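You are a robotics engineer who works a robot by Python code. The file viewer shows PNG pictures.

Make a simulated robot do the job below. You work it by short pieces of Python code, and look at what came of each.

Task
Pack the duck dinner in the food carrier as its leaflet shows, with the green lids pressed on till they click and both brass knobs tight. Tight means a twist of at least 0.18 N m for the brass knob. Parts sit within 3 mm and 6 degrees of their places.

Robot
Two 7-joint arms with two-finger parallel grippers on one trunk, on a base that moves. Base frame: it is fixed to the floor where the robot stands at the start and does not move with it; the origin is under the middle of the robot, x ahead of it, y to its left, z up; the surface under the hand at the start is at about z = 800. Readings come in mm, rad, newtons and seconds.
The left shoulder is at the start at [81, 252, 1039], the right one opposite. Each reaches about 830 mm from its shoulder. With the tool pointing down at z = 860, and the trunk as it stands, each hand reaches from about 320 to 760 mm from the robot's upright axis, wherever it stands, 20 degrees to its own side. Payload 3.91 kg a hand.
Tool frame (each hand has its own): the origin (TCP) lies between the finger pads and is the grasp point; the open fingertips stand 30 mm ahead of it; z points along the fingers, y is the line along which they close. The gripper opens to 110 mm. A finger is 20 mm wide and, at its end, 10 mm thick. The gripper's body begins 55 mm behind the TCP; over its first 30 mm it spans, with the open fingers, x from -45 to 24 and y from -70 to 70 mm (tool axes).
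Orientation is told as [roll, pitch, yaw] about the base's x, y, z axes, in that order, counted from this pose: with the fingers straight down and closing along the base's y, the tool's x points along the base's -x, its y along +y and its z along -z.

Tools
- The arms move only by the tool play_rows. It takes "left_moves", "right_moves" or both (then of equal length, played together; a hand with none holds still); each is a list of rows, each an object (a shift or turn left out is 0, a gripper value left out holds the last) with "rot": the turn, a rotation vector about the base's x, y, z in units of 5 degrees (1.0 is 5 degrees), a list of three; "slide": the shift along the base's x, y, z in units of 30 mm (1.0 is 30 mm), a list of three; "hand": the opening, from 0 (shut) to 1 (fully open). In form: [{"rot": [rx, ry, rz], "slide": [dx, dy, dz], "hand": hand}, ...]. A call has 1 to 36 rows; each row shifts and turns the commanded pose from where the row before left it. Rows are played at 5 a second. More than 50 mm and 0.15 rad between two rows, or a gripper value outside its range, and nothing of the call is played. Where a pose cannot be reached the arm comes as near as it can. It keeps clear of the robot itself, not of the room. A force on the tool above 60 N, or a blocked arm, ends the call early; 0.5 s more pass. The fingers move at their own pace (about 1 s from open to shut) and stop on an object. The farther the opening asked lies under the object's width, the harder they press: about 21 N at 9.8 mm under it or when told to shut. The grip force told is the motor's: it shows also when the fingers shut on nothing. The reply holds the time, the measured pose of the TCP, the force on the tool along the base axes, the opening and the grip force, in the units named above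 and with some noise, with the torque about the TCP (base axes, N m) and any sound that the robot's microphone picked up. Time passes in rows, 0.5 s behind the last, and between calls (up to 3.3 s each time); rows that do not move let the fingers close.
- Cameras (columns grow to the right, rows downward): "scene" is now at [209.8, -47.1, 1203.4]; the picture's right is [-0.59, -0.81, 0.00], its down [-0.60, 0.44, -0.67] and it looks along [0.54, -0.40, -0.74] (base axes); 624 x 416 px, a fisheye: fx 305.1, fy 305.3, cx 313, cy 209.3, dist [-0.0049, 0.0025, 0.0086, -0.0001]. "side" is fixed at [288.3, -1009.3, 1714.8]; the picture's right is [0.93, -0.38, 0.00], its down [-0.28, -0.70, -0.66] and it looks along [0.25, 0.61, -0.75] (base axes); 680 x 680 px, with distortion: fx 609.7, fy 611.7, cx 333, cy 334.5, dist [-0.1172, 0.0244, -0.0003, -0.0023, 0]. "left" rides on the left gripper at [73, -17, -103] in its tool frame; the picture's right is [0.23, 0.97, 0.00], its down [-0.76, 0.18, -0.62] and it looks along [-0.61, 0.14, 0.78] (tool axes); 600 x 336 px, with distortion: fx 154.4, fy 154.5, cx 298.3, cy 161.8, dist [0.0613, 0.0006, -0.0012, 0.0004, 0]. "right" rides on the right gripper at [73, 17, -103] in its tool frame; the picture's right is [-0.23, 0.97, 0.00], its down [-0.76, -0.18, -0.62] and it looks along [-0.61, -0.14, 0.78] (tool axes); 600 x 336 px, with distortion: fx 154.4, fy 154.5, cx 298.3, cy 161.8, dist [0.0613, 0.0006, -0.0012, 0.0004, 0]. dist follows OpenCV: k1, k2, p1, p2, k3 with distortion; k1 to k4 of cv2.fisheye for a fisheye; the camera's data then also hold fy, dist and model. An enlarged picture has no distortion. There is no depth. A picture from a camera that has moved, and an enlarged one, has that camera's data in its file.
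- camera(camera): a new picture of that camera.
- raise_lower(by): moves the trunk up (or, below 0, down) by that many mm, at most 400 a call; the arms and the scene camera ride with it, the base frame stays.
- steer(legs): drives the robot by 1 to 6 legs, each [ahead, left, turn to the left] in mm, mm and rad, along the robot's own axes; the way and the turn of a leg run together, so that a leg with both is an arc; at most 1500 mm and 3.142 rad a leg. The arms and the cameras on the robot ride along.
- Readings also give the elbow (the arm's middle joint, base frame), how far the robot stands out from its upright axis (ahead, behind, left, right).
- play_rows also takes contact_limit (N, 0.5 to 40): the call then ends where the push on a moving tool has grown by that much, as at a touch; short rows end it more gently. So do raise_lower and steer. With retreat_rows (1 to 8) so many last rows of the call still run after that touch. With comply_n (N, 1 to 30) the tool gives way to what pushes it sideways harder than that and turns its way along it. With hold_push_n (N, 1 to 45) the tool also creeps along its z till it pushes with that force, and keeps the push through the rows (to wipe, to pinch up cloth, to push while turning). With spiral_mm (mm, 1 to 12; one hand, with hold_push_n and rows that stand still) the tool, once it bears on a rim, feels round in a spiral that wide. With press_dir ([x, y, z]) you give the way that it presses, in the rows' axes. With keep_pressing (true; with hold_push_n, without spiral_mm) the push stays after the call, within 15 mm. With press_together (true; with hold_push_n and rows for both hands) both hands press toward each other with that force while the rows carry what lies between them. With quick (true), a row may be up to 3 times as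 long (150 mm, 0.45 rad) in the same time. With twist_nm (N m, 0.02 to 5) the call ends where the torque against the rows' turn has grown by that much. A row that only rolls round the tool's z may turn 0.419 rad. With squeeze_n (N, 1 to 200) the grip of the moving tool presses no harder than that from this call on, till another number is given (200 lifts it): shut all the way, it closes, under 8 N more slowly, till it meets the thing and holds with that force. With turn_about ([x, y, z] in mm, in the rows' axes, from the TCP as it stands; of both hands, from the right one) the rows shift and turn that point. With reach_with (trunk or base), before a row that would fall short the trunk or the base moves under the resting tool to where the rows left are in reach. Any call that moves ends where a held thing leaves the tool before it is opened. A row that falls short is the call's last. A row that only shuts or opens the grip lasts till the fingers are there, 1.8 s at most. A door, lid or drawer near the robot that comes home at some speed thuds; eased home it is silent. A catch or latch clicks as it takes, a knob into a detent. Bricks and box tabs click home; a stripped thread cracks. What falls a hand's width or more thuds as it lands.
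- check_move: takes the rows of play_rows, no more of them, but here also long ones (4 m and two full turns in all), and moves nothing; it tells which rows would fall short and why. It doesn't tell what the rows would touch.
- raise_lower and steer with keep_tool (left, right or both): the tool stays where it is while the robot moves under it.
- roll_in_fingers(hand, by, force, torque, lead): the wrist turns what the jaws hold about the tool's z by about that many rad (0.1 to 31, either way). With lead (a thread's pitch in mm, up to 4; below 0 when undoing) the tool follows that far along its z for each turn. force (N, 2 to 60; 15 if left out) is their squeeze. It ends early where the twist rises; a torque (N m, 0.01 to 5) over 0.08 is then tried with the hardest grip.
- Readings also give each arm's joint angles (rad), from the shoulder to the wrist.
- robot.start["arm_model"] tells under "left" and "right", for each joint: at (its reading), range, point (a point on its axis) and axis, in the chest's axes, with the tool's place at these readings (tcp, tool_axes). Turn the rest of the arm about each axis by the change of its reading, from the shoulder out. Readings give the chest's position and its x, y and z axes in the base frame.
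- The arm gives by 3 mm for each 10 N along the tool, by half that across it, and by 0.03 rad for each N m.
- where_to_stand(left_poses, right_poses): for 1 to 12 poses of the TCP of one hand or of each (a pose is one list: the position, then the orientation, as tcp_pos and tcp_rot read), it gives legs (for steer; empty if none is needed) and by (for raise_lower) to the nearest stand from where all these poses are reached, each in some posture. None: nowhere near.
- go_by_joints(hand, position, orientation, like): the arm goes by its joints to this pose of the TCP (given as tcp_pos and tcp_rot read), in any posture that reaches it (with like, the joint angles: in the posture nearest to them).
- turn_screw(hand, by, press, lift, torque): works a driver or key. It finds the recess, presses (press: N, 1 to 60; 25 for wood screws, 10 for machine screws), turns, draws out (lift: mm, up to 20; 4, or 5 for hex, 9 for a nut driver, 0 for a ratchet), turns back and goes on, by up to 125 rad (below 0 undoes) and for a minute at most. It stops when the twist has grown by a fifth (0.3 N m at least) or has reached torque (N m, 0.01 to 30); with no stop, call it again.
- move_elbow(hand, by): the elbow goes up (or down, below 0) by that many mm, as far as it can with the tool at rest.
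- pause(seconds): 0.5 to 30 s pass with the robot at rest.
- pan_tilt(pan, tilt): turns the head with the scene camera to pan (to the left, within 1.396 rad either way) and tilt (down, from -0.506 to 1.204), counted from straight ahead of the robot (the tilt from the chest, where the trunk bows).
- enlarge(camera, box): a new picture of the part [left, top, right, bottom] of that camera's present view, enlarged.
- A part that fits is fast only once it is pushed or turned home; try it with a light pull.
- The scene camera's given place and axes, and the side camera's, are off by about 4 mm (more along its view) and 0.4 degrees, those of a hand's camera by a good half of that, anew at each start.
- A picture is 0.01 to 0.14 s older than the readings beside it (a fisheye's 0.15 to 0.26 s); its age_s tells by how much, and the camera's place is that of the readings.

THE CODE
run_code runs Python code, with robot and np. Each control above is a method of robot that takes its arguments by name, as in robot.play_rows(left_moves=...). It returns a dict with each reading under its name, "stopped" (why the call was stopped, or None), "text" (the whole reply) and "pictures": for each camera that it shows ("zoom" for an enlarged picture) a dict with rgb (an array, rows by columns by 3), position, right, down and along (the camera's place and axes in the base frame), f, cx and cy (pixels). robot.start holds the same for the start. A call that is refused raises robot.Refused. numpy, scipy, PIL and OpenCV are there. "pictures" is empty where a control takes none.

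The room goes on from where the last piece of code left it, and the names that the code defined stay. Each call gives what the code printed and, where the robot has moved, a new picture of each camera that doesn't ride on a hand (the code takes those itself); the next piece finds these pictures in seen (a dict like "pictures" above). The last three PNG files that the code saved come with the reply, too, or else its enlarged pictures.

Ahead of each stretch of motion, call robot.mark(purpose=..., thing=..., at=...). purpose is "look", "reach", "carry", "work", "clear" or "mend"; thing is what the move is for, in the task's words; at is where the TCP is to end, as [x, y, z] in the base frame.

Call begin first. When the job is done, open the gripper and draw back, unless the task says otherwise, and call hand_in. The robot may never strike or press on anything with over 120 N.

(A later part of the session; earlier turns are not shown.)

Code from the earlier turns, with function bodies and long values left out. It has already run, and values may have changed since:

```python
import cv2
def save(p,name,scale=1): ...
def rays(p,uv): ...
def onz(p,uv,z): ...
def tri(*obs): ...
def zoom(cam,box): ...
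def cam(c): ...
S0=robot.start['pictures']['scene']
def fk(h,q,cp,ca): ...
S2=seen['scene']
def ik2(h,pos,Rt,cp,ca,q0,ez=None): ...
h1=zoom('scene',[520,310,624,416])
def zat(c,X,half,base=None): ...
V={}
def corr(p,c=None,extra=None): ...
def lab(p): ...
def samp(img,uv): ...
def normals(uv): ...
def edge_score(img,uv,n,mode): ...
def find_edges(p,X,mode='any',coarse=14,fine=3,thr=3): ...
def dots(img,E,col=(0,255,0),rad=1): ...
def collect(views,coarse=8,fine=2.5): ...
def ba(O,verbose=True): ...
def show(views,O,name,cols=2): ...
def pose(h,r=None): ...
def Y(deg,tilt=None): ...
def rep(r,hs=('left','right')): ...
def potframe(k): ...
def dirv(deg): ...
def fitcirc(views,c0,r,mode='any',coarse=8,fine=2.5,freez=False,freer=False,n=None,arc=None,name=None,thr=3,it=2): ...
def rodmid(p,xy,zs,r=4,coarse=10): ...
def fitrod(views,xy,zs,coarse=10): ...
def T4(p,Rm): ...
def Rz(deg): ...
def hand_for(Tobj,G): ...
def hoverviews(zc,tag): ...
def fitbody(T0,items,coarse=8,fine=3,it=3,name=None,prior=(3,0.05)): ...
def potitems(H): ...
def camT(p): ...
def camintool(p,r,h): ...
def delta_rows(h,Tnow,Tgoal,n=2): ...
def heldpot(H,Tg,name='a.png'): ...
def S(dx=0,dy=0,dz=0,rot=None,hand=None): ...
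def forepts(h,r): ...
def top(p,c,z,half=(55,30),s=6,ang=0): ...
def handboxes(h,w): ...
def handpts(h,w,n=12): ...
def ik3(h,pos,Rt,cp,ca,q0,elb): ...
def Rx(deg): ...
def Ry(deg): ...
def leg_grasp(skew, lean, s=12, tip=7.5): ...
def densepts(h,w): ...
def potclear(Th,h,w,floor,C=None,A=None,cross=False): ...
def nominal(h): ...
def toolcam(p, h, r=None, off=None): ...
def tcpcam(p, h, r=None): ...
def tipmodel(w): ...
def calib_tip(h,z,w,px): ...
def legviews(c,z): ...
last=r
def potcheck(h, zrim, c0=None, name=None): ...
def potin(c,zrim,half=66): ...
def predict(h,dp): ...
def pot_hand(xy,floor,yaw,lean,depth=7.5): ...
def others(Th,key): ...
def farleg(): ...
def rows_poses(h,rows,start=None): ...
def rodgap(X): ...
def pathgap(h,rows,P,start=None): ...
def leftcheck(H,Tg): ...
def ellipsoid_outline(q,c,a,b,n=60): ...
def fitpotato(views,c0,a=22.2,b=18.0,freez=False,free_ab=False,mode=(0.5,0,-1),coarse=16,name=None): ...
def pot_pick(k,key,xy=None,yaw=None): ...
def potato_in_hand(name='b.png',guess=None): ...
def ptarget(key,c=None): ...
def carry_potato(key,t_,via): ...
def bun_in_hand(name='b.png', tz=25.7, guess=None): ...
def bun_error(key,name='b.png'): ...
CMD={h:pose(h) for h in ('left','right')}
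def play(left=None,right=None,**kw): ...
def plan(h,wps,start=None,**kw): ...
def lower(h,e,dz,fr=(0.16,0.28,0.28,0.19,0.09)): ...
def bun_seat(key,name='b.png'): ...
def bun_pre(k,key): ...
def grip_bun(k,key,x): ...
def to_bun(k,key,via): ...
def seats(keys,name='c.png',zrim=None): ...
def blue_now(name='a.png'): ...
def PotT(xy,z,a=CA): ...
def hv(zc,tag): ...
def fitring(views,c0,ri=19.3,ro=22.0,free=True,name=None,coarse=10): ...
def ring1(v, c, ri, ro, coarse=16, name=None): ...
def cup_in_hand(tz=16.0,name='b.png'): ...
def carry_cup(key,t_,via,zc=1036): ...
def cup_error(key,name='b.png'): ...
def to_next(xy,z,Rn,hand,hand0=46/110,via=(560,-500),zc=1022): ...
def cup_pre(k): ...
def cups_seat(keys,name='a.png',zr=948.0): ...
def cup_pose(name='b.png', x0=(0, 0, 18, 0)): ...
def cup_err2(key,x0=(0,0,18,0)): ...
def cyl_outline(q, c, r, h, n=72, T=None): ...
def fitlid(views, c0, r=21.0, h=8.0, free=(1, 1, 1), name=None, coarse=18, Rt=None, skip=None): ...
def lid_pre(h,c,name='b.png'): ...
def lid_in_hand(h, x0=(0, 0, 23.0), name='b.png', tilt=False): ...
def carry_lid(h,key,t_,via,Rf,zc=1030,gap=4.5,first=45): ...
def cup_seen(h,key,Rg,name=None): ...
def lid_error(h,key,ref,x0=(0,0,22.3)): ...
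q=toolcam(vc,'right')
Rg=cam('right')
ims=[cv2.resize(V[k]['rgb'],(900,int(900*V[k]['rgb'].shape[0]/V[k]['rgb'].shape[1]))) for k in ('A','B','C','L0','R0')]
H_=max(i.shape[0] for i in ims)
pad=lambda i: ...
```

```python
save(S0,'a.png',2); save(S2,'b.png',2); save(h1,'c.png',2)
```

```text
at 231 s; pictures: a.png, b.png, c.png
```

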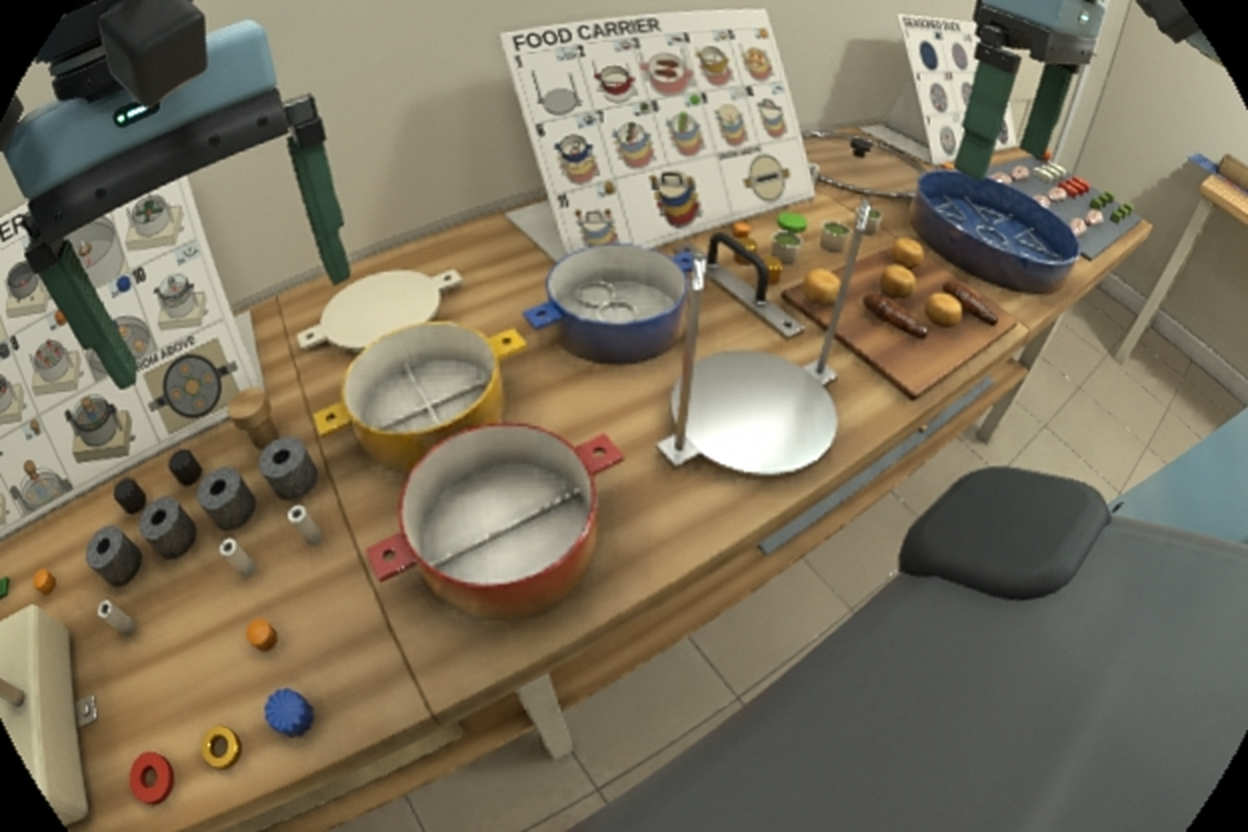

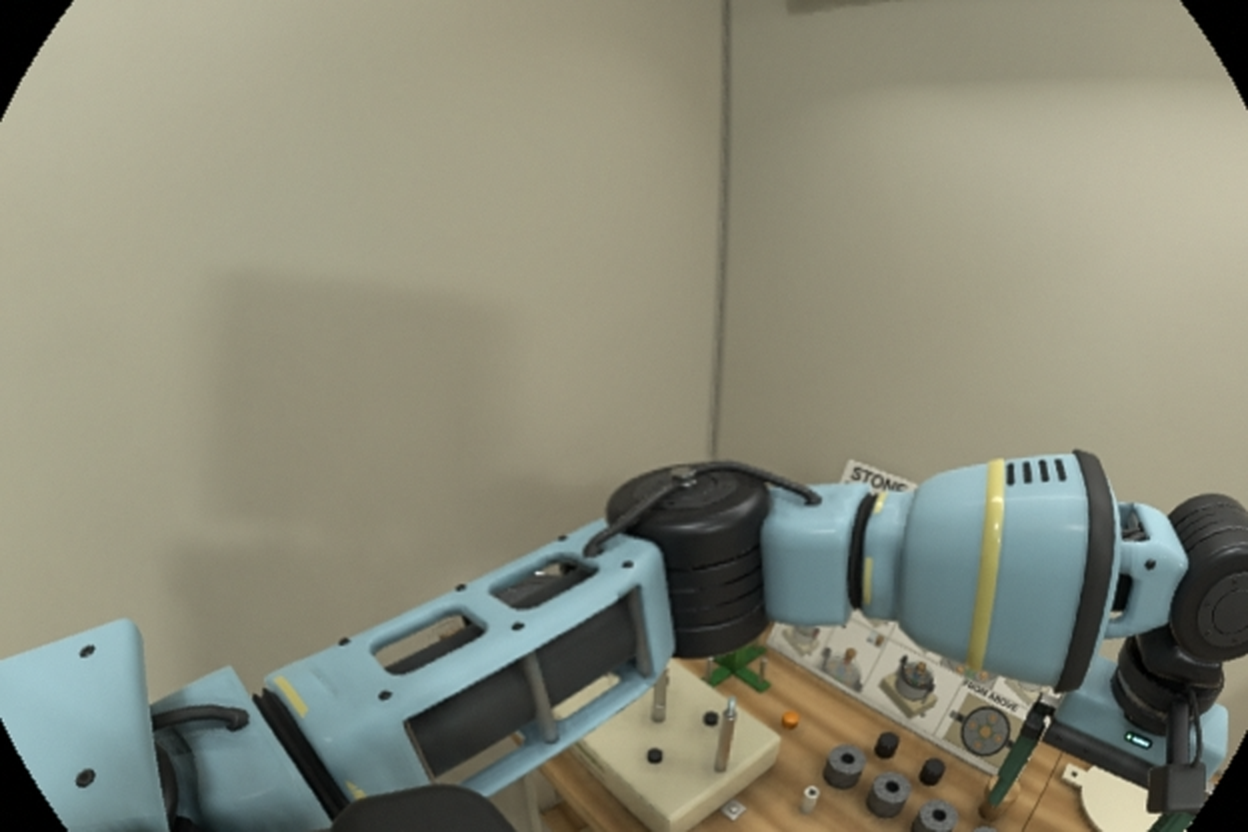

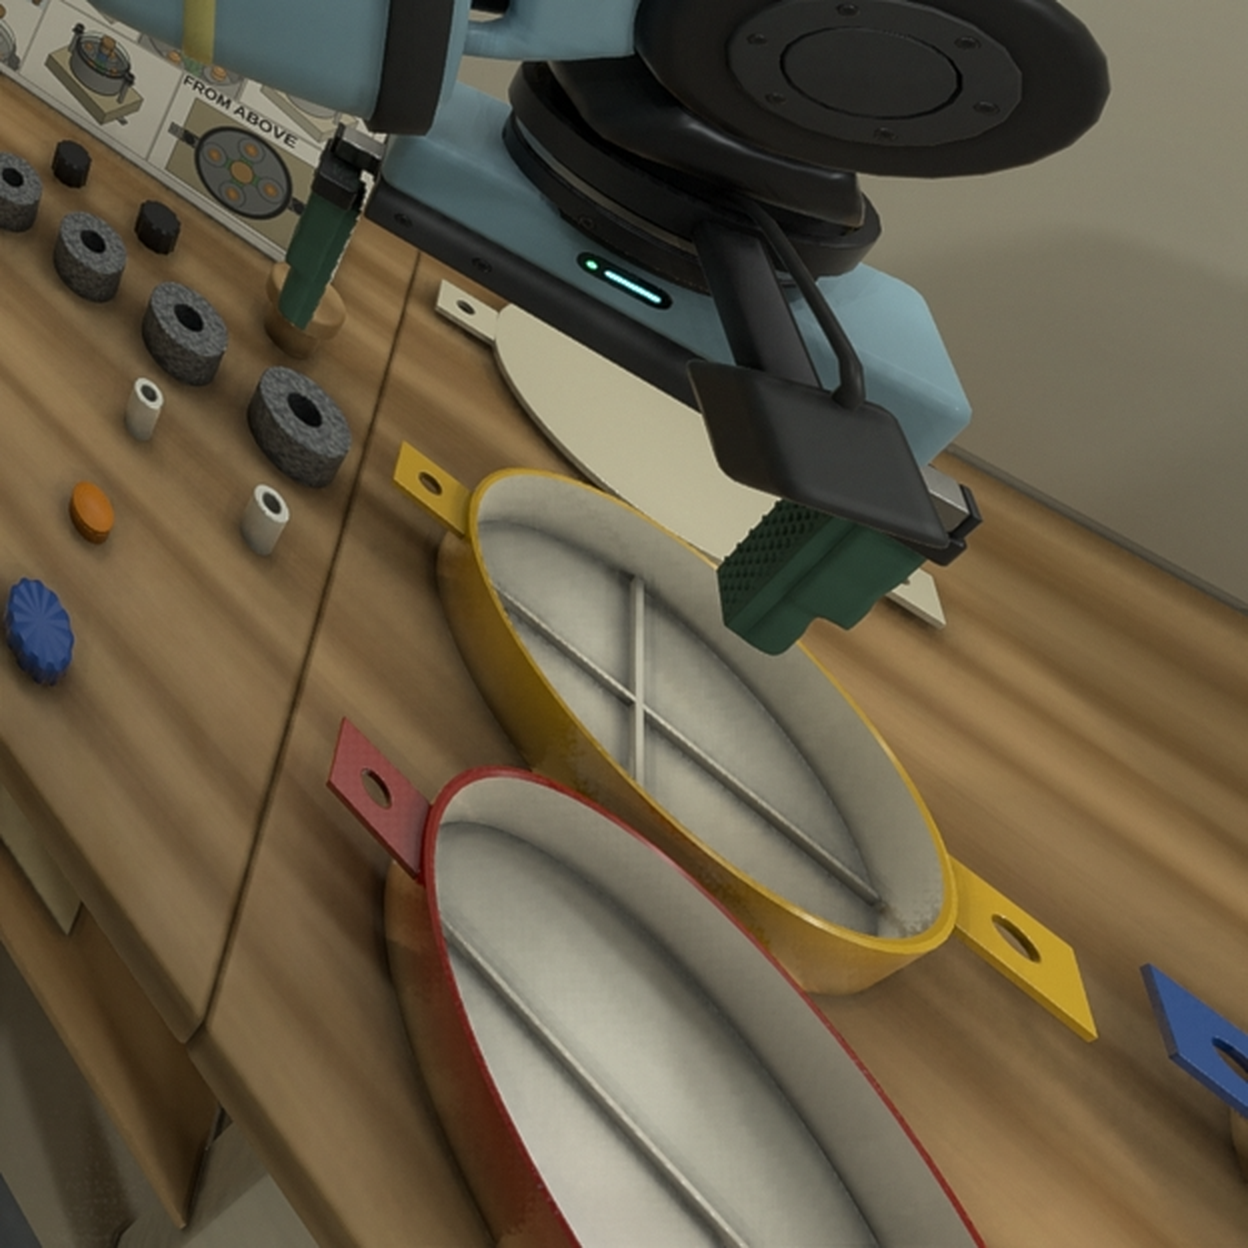

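```python
Dx=cam('side'); za=zoom('side',[130,30,370,270]); save(za,'a.png',1.8)
Sx=cam('scene'); zb=zoom('scene',[0,110,130,290]); save(zb,'b.png',1.8)
q=corr(Dx)
for nm,uv,z in (('floor/wall',(80,326),0),('floor/wall',(192,293),0),('table far-left front',(144,111),799),('table far-left back',(322,78),799),('table edge',(181,275),799),('table edge',(294,640),799),('back edge',(420,205),799),('foot toe',(203,612),0),('foot toe2',(186,535),0)):
    print(nm,np.ravel(onz(q,np.array([uv],float),z)).round())
def ony(q,uv,y): d=rays(q,np.array([uv],float))[0]; return q['position']+d*(y-q['position'][1])/d[1]
for nm,uv,y in (('trunk front',(77,300),-283),('trunk front',(75,355),-283),('handle',(88,390),-283),('knee L',(157,480),-190),('knee R',(177,560),-380),('chest',(88,250),-420)):
    print(nm,ony(q,uv,y).round())
```

```text
Traceback (most recent call last):
  File "code169", line 3, in <module>
    q=corr(Dx)
  File "code26", line 4, in corr
    c=c or p['cam']; x=CORR[c] if extra is None else extra; Rc=camR(p)
           ~^^^^^^^
KeyError: 'cam'
at 231 s; pictures: a.png, b.png
```

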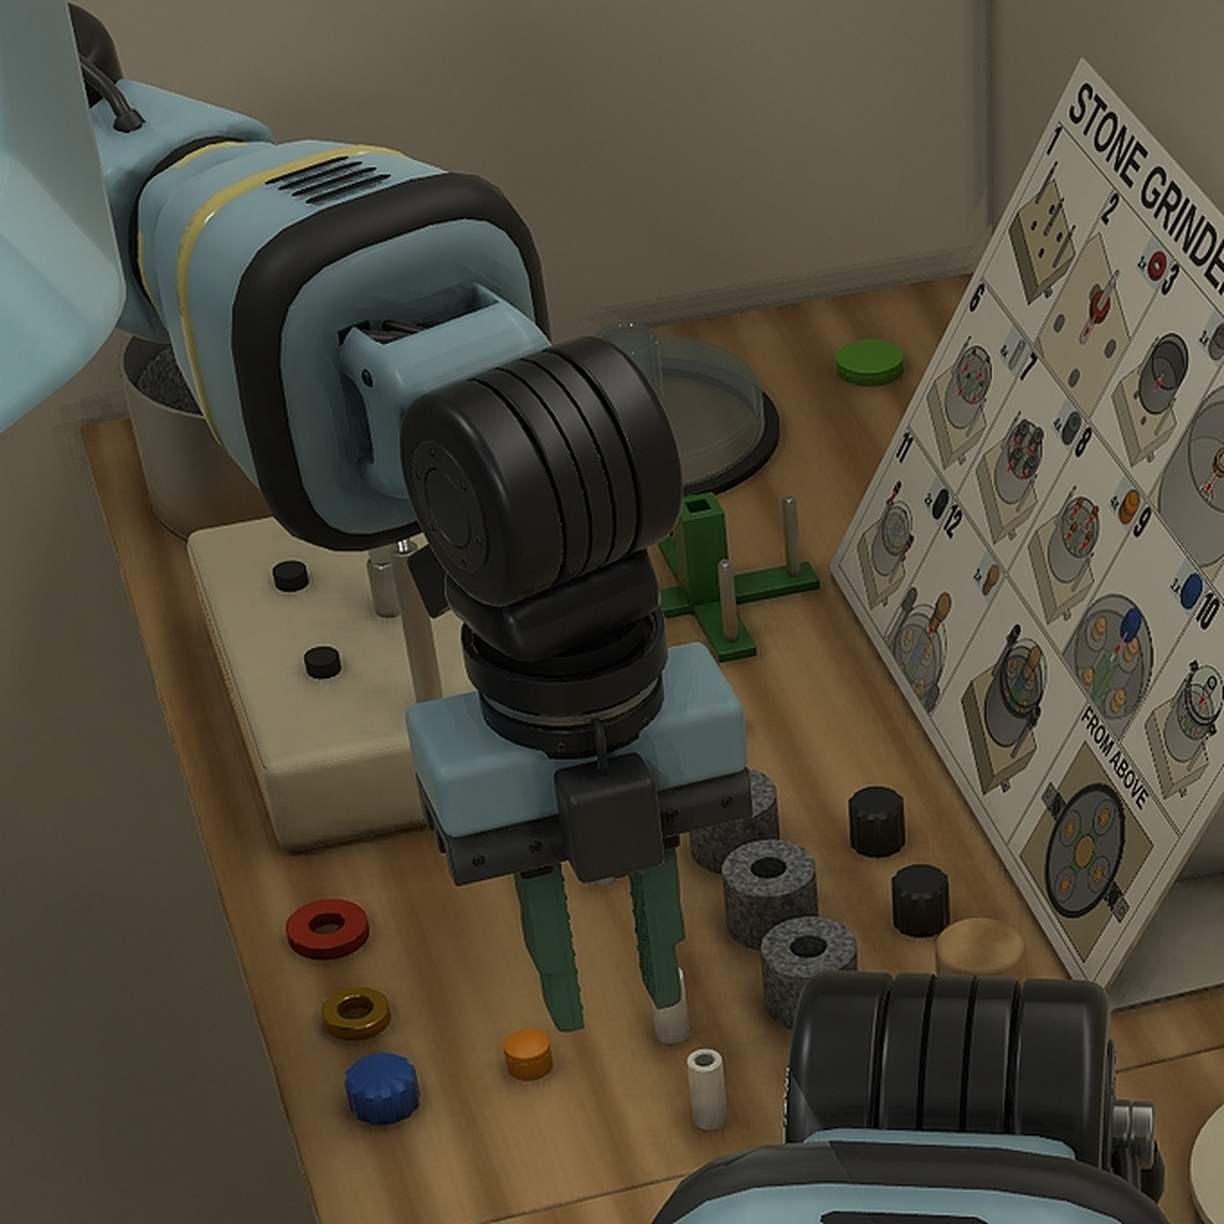

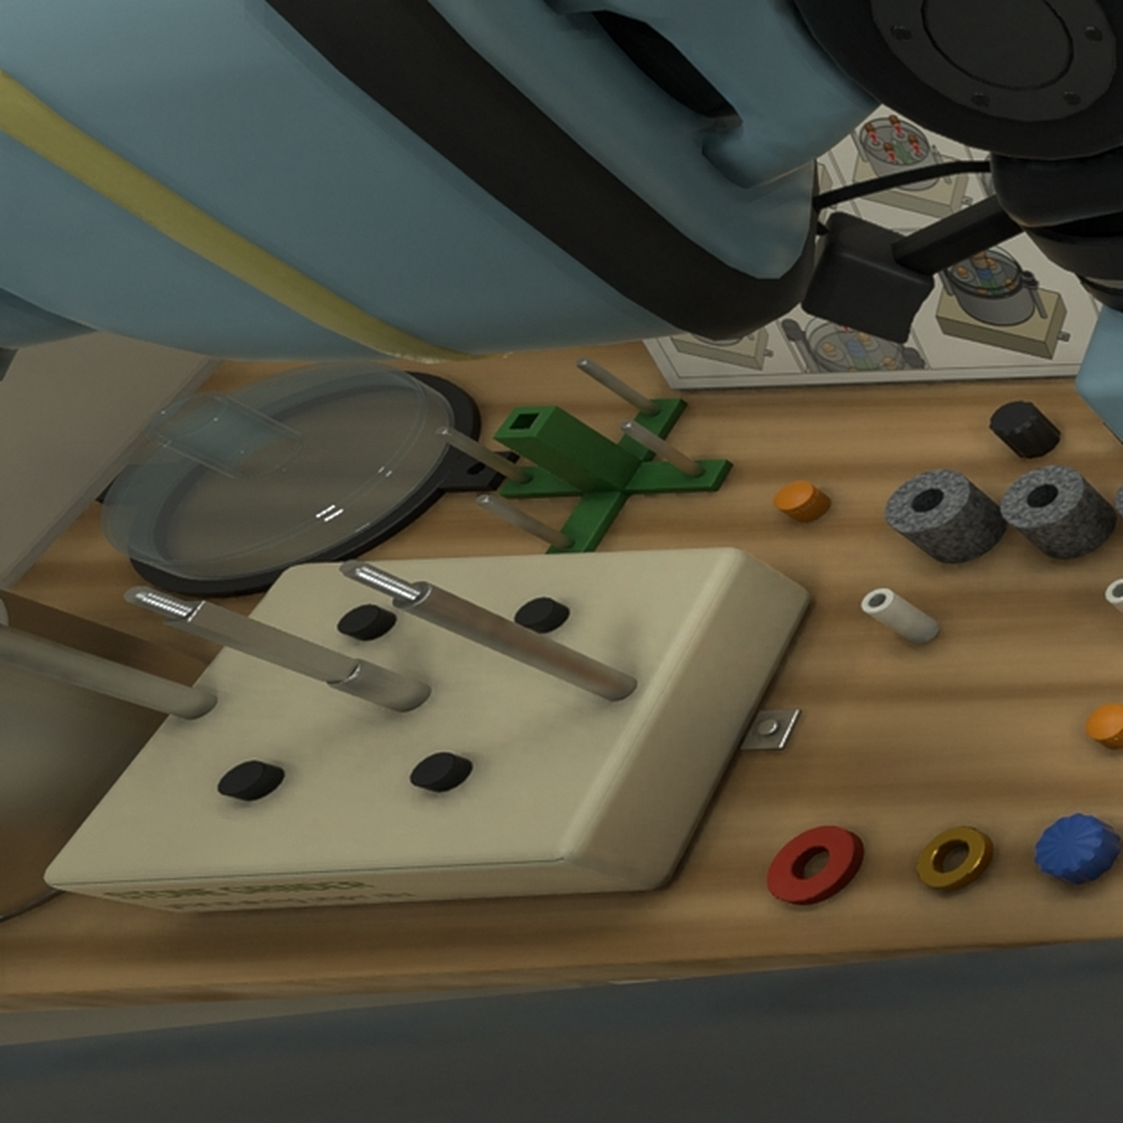

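```python
Dx['cam']='side'; Sx['cam']='scene'; za['cam']='side'; zb['cam']='scene'
q=corr(Dx); qa=corr(za); qb=corr(zb)
for nm,uv,z in (('floor/wall',(80,326),0),('floor/wall',(192,293),0),('table far-left front',(144,111),799),('table far-left back',(322,78),799),('table edge',(181,275),799),('table edge',(294,640),799),('back edge',(420,205),799),('foot toe',(203,612),0),('foot toe2',(186,535),0)):
    print(nm,np.ravel(onz(q,np.array([uv],float),z)).round())
def ony(q,uv,y): d=rays(q,np.array([uv],float))[0]; return q['position']+d*(y-q['position'][1])/d[1]
for nm,uv,y in (('trunk front',(77,300),-283),('trunk front',(75,355),-283),('handle',(88,390),-283),('knee L',(157,480),-190),('knee R',(177,560),-380),('chest',(88,250),-420)):
    print(nm,ony(q,uv,y).round())
def t2(a,b):
    A_=np.zeros((3,3)); B_=np.zeros(3)
    for q_,uv in ((qa,a),(qb,b)):
        d=rays(q_,np.array([uv],float)/1.8)[0]; M=np.eye(3)-np.outer(d,d); A_+=M; B_+=M@q_['position']
    return np.linalg.solve(A_,B_).round()
print('spider top',t2((700,503),(525,420)),'pin',t2((790,499),(584,364)),'glass top',t2((627,333),(185,418)),'leaflet corner',t2((833,570),(668,390)))
print('lid',np.ravel(onz(qa,np.array([[870,355.]])/1.8,808.3)))
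print('leaflet top-left',[ony(qa,np.array((1083,60))/1.8,y).round() for y in (420,440,460)])
for nm,uv in (('glass rim',(780,425)),('glass rim',(745,478)),('table corner',(82,425)),('table far edge',(800,300)),('table far edge',(975,275))): print(nm,np.ravel(onz(qa,np.array([uv],float)/1.8,802)).round())
b0=np.ravel(onz(qb,np.array([[618,688.]])/1.8,840)); print('rod foot',b0.round(),'top',[ony(qb,np.array((348,570))/1.8,b0[1]).round()])
```

```text
floor/wall [-27. 781.   0.]
floor/wall [418. 788.   0.]
table far-left front [401. 773. 799.]
table far-left back [974. 757. 799.]
table edge [347.  15. 799.]
table edge [ 322. -778.  799.]
back edge [948.  39. 799.]
foot toe [ 147. -418.    0.]
foot toe2 [ 159. -184.    0.]
trunk front [ 171. -283. 1074.]
trunk front [ 133. -283.  962.]
handle [ 126. -283.  869.]
knee L [ 153. -190.  358.]
knee R [ 146. -380.  297.]
chest [ 226. -420. 1263.]
spider top [690. 455. 853.] pin [742. 454. 845.] glass top [710. 656. 852.] leaflet corner [767. 461. 793.]
lid [863.34 659.12 808.3 ]
leaflet top-left [array([ 901.,  420., 1071.]), array([ 910.,  440., 1062.]), array([ 919.,  460., 1053.])]
glass rim [787. 611. 802.]
glass rim [748. 560. 802.]
table corner [396. 770. 802.]
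table far edge [851. 755. 802.]
table far edge [967. 744. 802.]
rod foot [509. 333. 840.] top [array([508., 333., 956.])]
at 231 s; pictures: none, as the robot has not moved
```

```python
cp,ca=last['chest position'],last['chest axes']; q0=np.array(last['left_joint angles'])
print('shoulder etc',fk('left',q0,cp,ca)[2].round())
B0=np.array([45.3,-283.0])
for B in ([215,255],[225,270],[200,280],[230,240]):
    rel=np.array([863,659.])-B; P=np.r_[B0+rel,935]
    rows=plan('left',[(P,Y(0)),(P-[0,0,104],Y(0))],v=40,w=0.13)
    print(B,P,robot.check_move(left_moves=rows)['text'])
    qq=q0.copy()
    for T in rows_poses('left',rows,CMD['left']): qq,e=ik2('left',T[:3,3],T[:3,:3],cp,ca,qq)
    print('   q',qq.round(2),'elbow',(fk('left',qq,cp,ca)[2][3]+np.r_[np.array(B)-B0,0]).round(),e)
print(robot.where_to_stand(left_poses=[[863,659,831,0,0,0]])['text'])
```

```text
shoulder etc [[  98. -102. 1193.]
 [  97.  -32. 1193.]
 [ 170.   36. 1199.]
 [ 359.  174. 1213.]
 [ 418.   90. 1213.]
 [ 482. -109. 1211.]
 [ 482. -110. 1155.]]
[215, 255] [693.3 121.  935. ] every row is in reach
   q [ 1.66  0.44 -1.64  0.41  1.64 -1.28 -0.03] elbow [ 570.  619. 1108.] 3.989239453875325e-06
[225, 270] [683.3 106.  935. ] every row is in reach
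   q [ 1.67  0.53 -1.66  0.64  1.61 -1.26  0.12] elbow [ 569.  663. 1113.] 9.702854468512319e-07
[200, 280] [708.3  96.  935. ] every row is in reach
   q [ 1.58  0.25 -0.66  0.19  0.72 -1.36 -0.14] elbow [ 567.  597. 1104.] 3.4938652459163717
[230, 240] [678.3 136.  935. ] every row is in reach
   q [ 1.67  0.56 -1.65  0.61  1.63 -1.26  0.05] elbow [ 569.  642. 1113.] 1.1566895545047813e-06
legs: [[300.0, 600.0, 0.0]]
by: 0.0
at 231 s; pictures: scene, side
```

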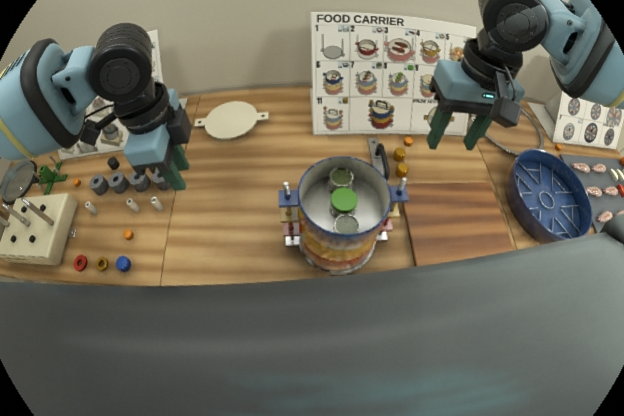

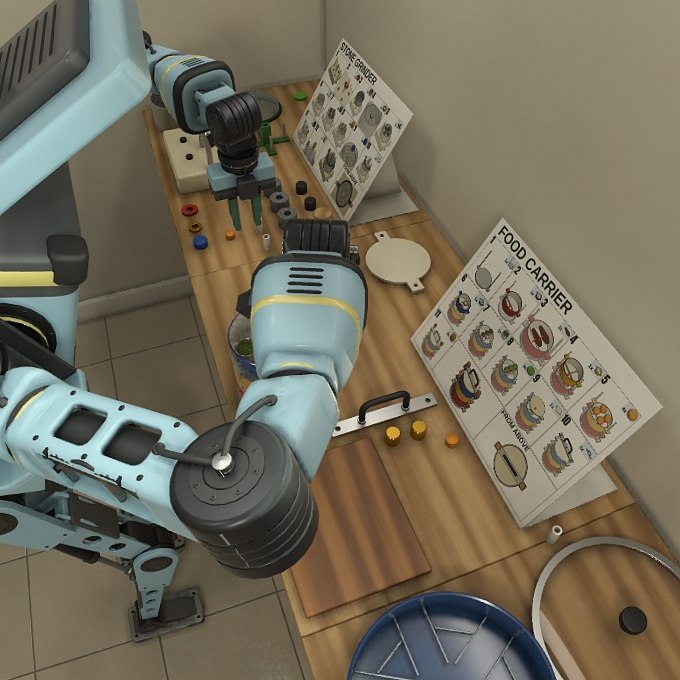

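```python
P=np.array([680,131,922.])
rows=plan('left',[([590,10,990],Y(-45),0.4),(P,Y(0),55/110)],v=40,w=0.13)
print(len(rows),robot.check_move(left_moves=rows)['text'])
robot.mark(purpose='reach',thing='green lid',at=[863,659,831])
r=play(left=rows); print(last['stands out'],last['robot x, y, heading'])
```

```text
14 every row is in reach
t=234.4 stopped=None
 left: pos [678.9, 131.0, 920.7] rpy° [-0.23 -0.23  0.  ] F [-0.2, 0.3, -0.4] M [0.0, 0.02, 0.04] w 54.0 g 0.0 elbow [376.3, 153.5, 1158.7] q [1.813, 0.672, -1.614, 0.836, 1.581, -1.414, 0.166]
 left joints allow a turn about the tool's z of: [3.142, -2.793]
[675.0, 280.0, 499.0, 570.0] [45.3, -283.0, 0.002]
at 234 s; pictures: scene, side
```

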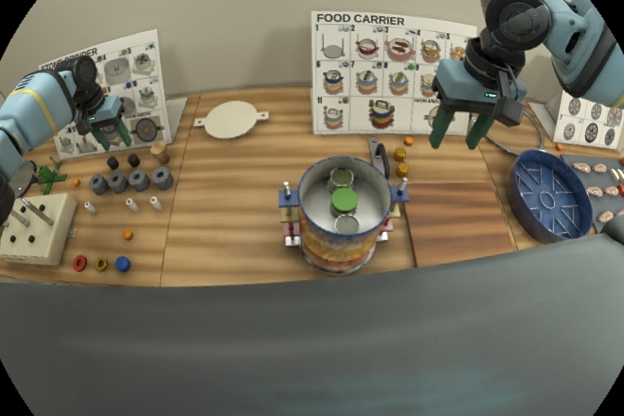

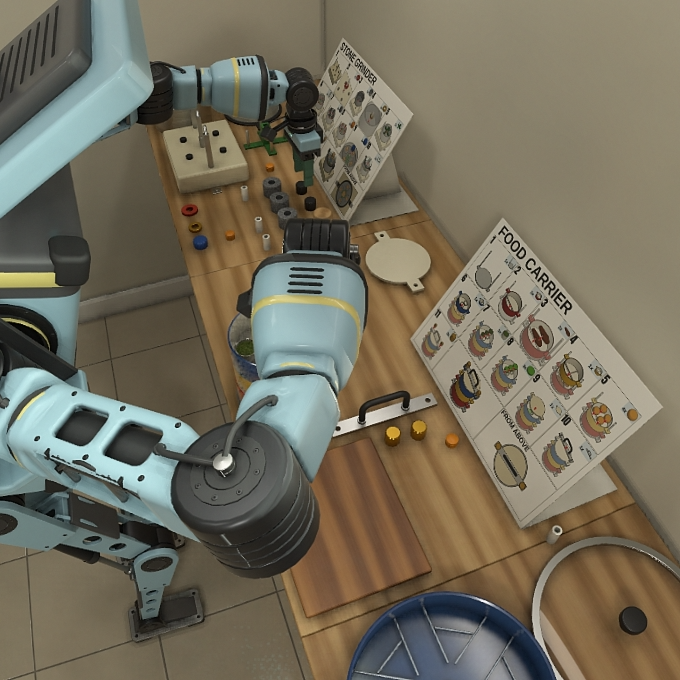

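```python
def drive(legs,**kw):
    global last
    r=robot.steer(legs=legs,**kw); last=r
    for h in ('left','right'): CMD[h]=pose(h)
    print(r['stopped'],r['robot x, y, heading'],r['stands out'],pose('left')[0],pose('right')[0],[l for l in r['text'].split('\n') if 'heard' in l or 'bump' in l])
    return r
r=drive([[0,500,0]])
Sx=cam('scene'); Lg=cam('left')
save(zoom('scene',[130,40,330,240]),'a.png',1.8); save(Lg,'b.png',2)
```

```text
None [49.2, 215.1, -0.007] [675.0, 280.0, 499.0, 570.0] [682.1 627.2 919.2] [ 467.7  -24.4 1073.9] []
at 239 s; pictures: scene, side, a.png, b.png
```

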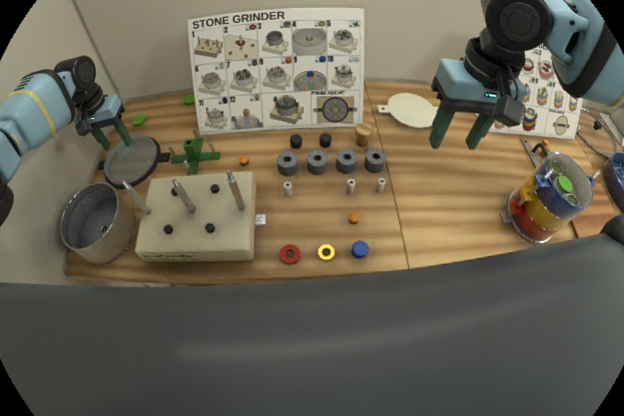

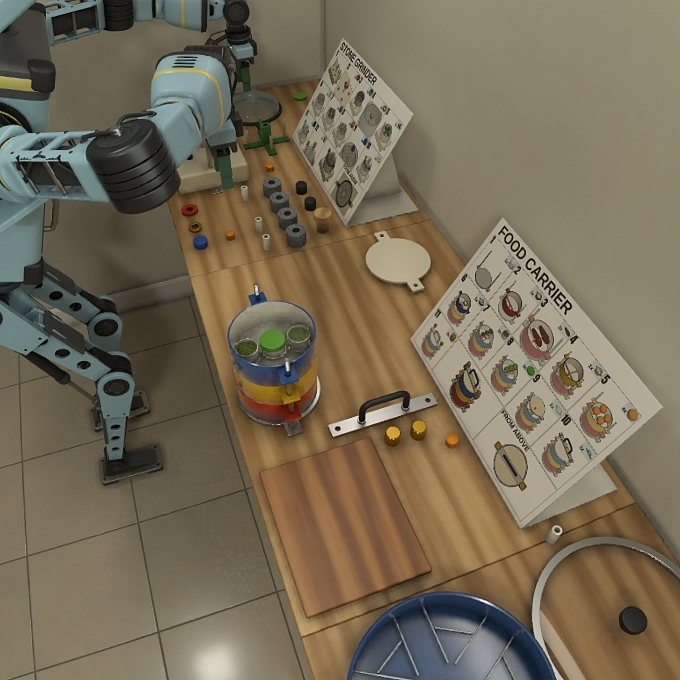

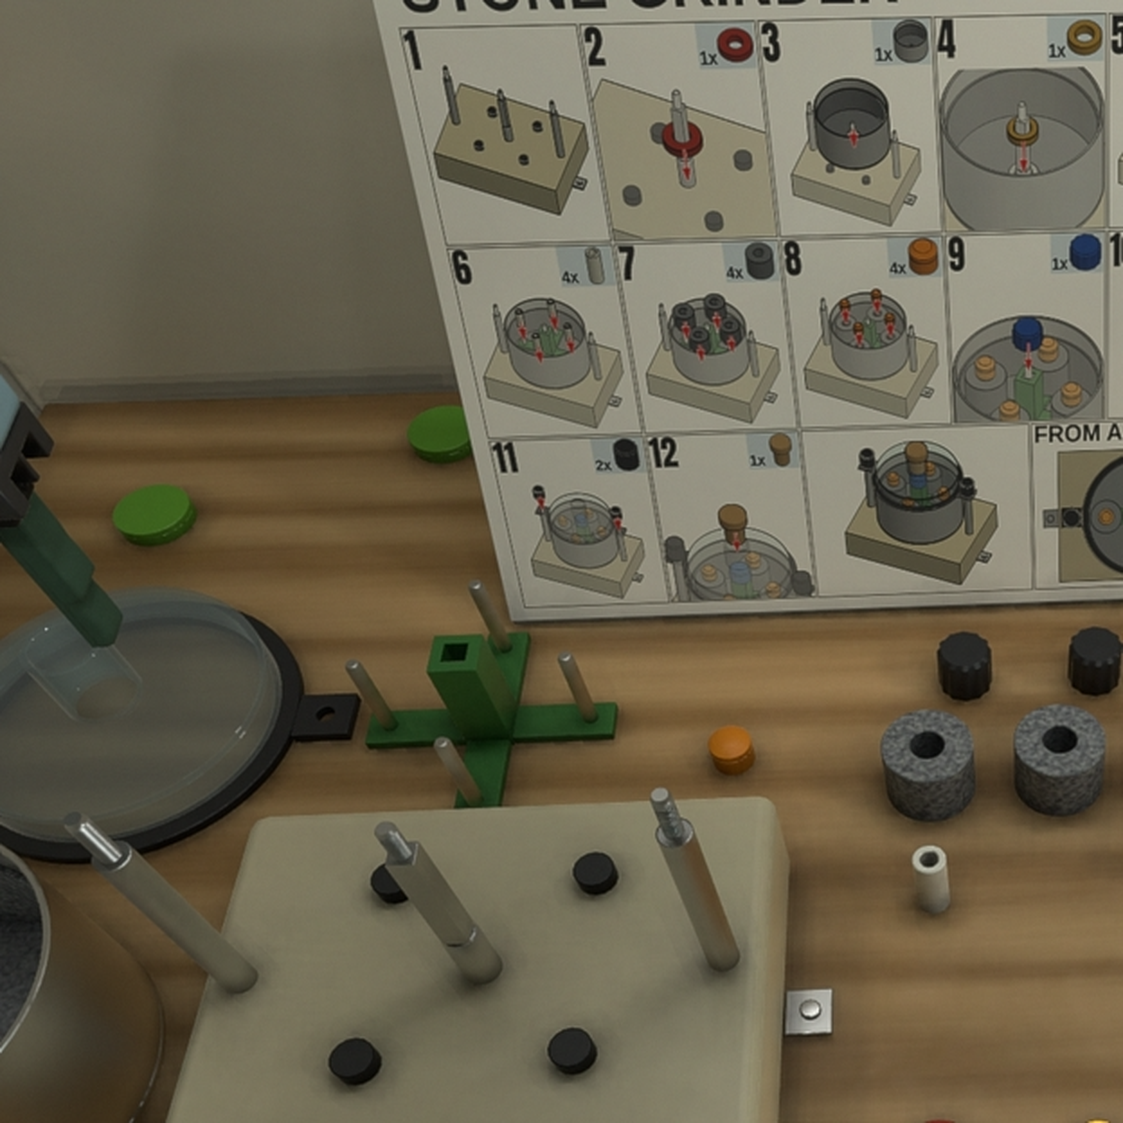

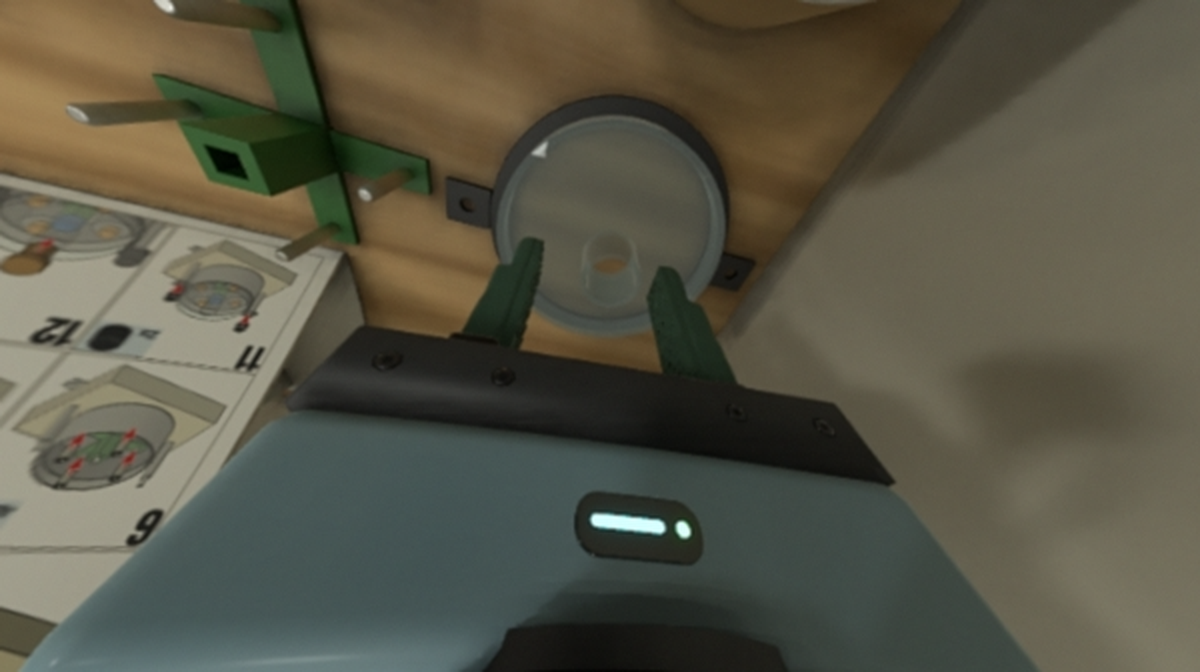

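```python
Sx['cam']='scene'; z_=zoom('scene',[130,40,330,240]); z_['cam']='scene'; qs=corr(z_)
P=lambda uv,z: np.ravel(onz(qs,np.array([uv],float)/1.8,z))
print('lid2',P((156,509),808.3),'lid3',P((443,429),808.3),'leaflet corner',P((512,619),800),'back edge',P((200,398),799),P((430,392),799),'corner',P((42,406),799))
Dx=cam('side'); 
c2=P((156,509),808.3); c3=P((443,429),808.3)
v2s=zat('scene',c2,40,Sx); v2d=zat('side',c2,50,Dx); v3s=zat('scene',c3,40,Sx)
L2_=fitlid([v2s],c2,21.05,8.8,free=(0,0,0)); print('lid2 scene',L2_,fitlid.med)
L2d=fitlid([v2d],c2,21.05,8.8,free=(0,0,0),coarse=30); print('lid2 side',L2d,fitlid.med)
L3_=fitlid([v3s],c3,21.05,8.8,free=(0,0,0),name='a.png'); print('lid3 scene',L3_,fitlid.med)
qd=corr(dict(Dx,cam='side')); qS=corr(Sx)
print('leaflet top-left',tri((qd,np.array([343.5,38.5])),(qS,np.array([187.5,19.5]))))
print('leaflet bottom-left',tri((qd,np.array([293,140.5])),(qS,np.array([200.5,136]))))
print('leaflet top-right',tri((qd,np.array([413.5,114.5])),(qS,np.array([365,8.5]))))
print('leaflet bottom-right',tri((qd,np.array([346,225])),(qS,np.array([362,126]))))
print(last['chest position'],last['trunk travel left (down, up)'])
```

```text
lid2 [862.37 657.41 808.3 ] lid3 [918.95 500.93 808.3 ] leaflet corner [764.77 447.22 800.  ] back edge [974.09 660.92 799.  ] [967.65 518.45 799.  ] corner [974.67 756.86 799.  ]
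lid2 scene [863.09 660.75 808.3   20.95   8.8 ] 0.07
lid2 side [862.63 658.38 808.3   20.94   8.8 ] 0.09
lid3 scene [920.03 501.4  808.3   21.05   8.8 ] 0.08
leaflet top-left (array([ 911.24,  439.46, 1062.83]), [1.75, 1.75])
leaflet bottom-left (array([764.2 , 446.84, 793.61]), [2.78, 2.78])
leaflet top-right (array([ 891.87,   18.34, 1065.31]), [0.34, 0.34])
leaflet bottom-right (array([744.81,  27.37, 805.71]), [0.15, 0.15])
[79.6, 214.3, 1197.9] [-449.0, 65.0]
at 239 s; pictures: a.png
```

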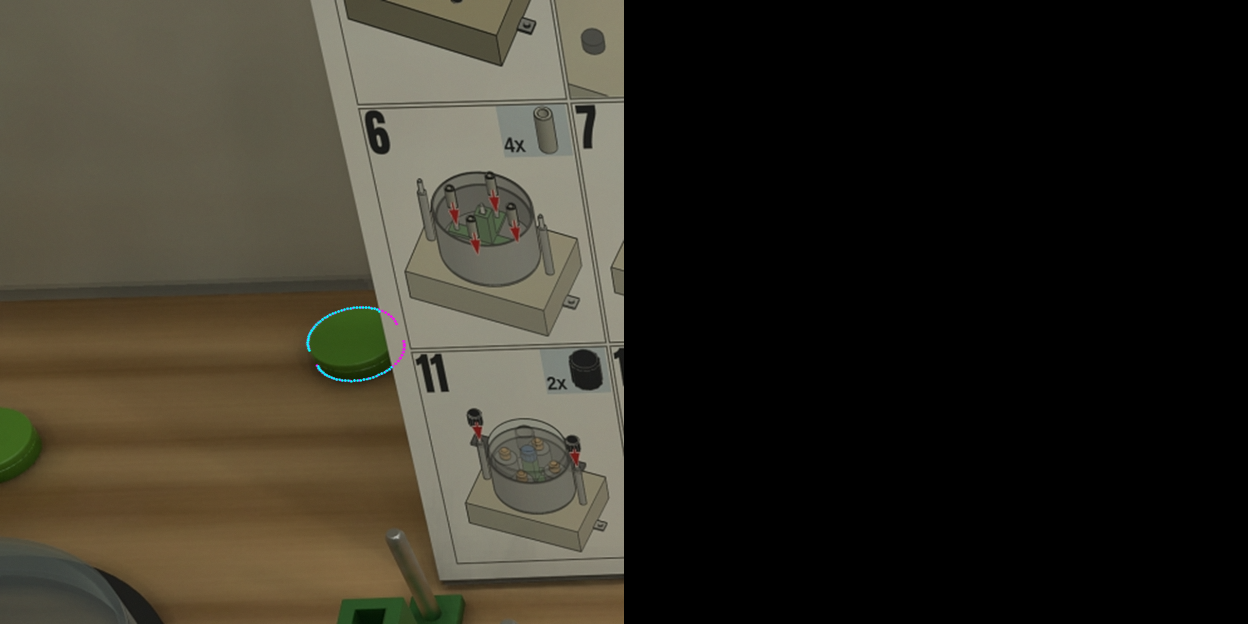

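```python
L2c=np.array([862.8,659.5,808.3]); L3c=np.array([920.0,501.4,808.3])
r=drive([[174,23,0]])
x=lid_pre('left',L2c)
p,Rm=CMD['left']; rows=plan('left',[([*x[:2],890],Y(0)),([*x[:2],836],Y(0))],v=30,blend=12)
print(robot.check_move(left_moves=rows+[S(dz=-6)])['text']); save(cam('left'),'a.png',2)
```

```text
None [224.1, 238.1, -0.009] [675.0, 280.0, 499.0, 570.0] [856.2 648.  920.9] [ 637.9   -2.8 1073.7] []
hand sees lid [863.74 663.34 808.46  21.     8.8 ] 0.04 88
every row is in reach
at 241 s; pictures: scene, side, b.png, a.png
```

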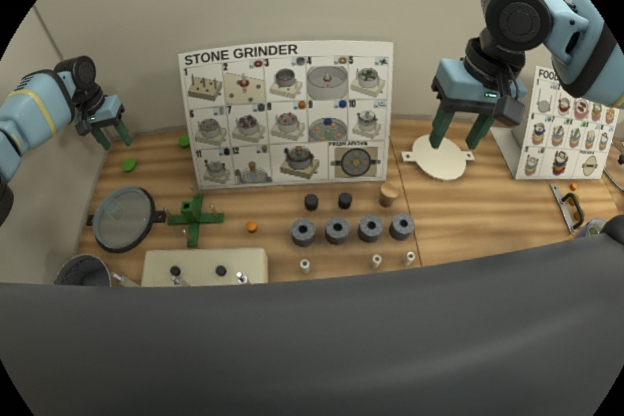

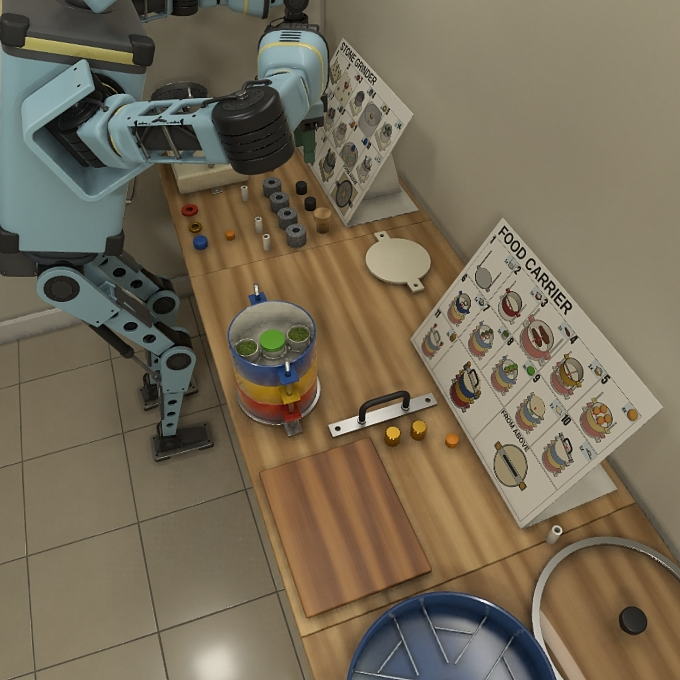

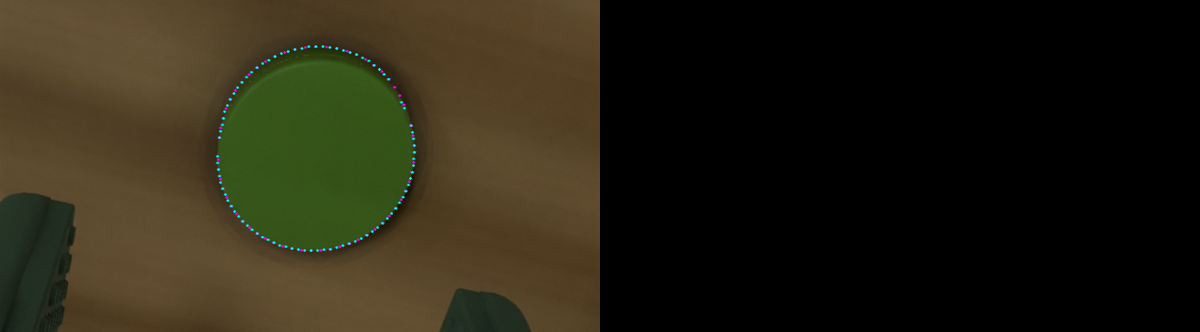

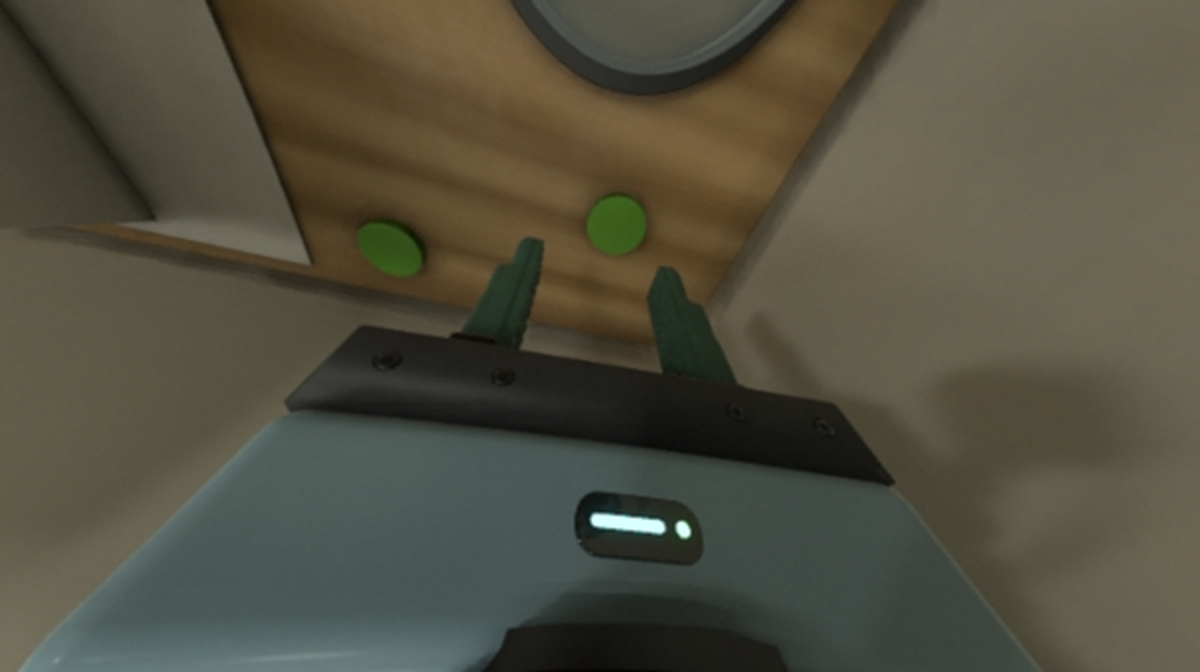

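```python
Lg=cam('left'); ql=tcpcam(dict(Lg,cam='left'),'left')
x3=lid_pre('left',L3c,name='c.png')
for nm,uv in (('foot back corner',(311,264)),('foot edge',(210,5)),('strut foot',(156,220)),('strut foot front',(5,10)),('back edge',(400,297)),('back edge',(600,335)),('left edge',(710,300)),('left edge',(895,8))):
    print(nm,np.ravel(onz(ql,np.array([uv],float)/2,800)).round())
V['l_far']=ql
r=play(left=rows)
t_=lid_in_hand('left',(0,0,28.)); print('CMD',CMD['left'][0],'measured',pose('left')[0],last['stands out'])
```

```text
hand sees lid [921.07 504.27 807.38  21.     8.8 ] 0.04 82
foot back corner [952. 440. 800.]
foot edge [811. 447. 800.]
strut foot [939. 358. 800.]
strut foot front [840. 362. 800.]
back edge [969. 500. 800.]
back edge [973. 677. 800.]
left edge [912. 761. 800.]
left edge [736. 768. 800.]
t=242.8 stopped=None
 left: pos [861.8, 664.6, 834.7] rpy° [-0.17  0.11  0.  ] F [0.7, -0.4, 0.6] M [0.0, -0.01, 0.02] w 54.0 g 0.1 elbow [570.6, 614.2, 1108.6] q [1.655, 0.485, -1.56, 0.414, 1.585, -1.3, -0.068]
 left joints allow a turn about the tool's z of: [2.967, -2.967]
lid top in tool [-0.56 -2.38 26.47] 0.03 88
CMD [863.16 663.72 835.61] measured [861.8 664.6 834.7] [682.0, 280.0, 488.0, 570.0]
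at 243 s; pictures: scene, side, c.png, b.png
```

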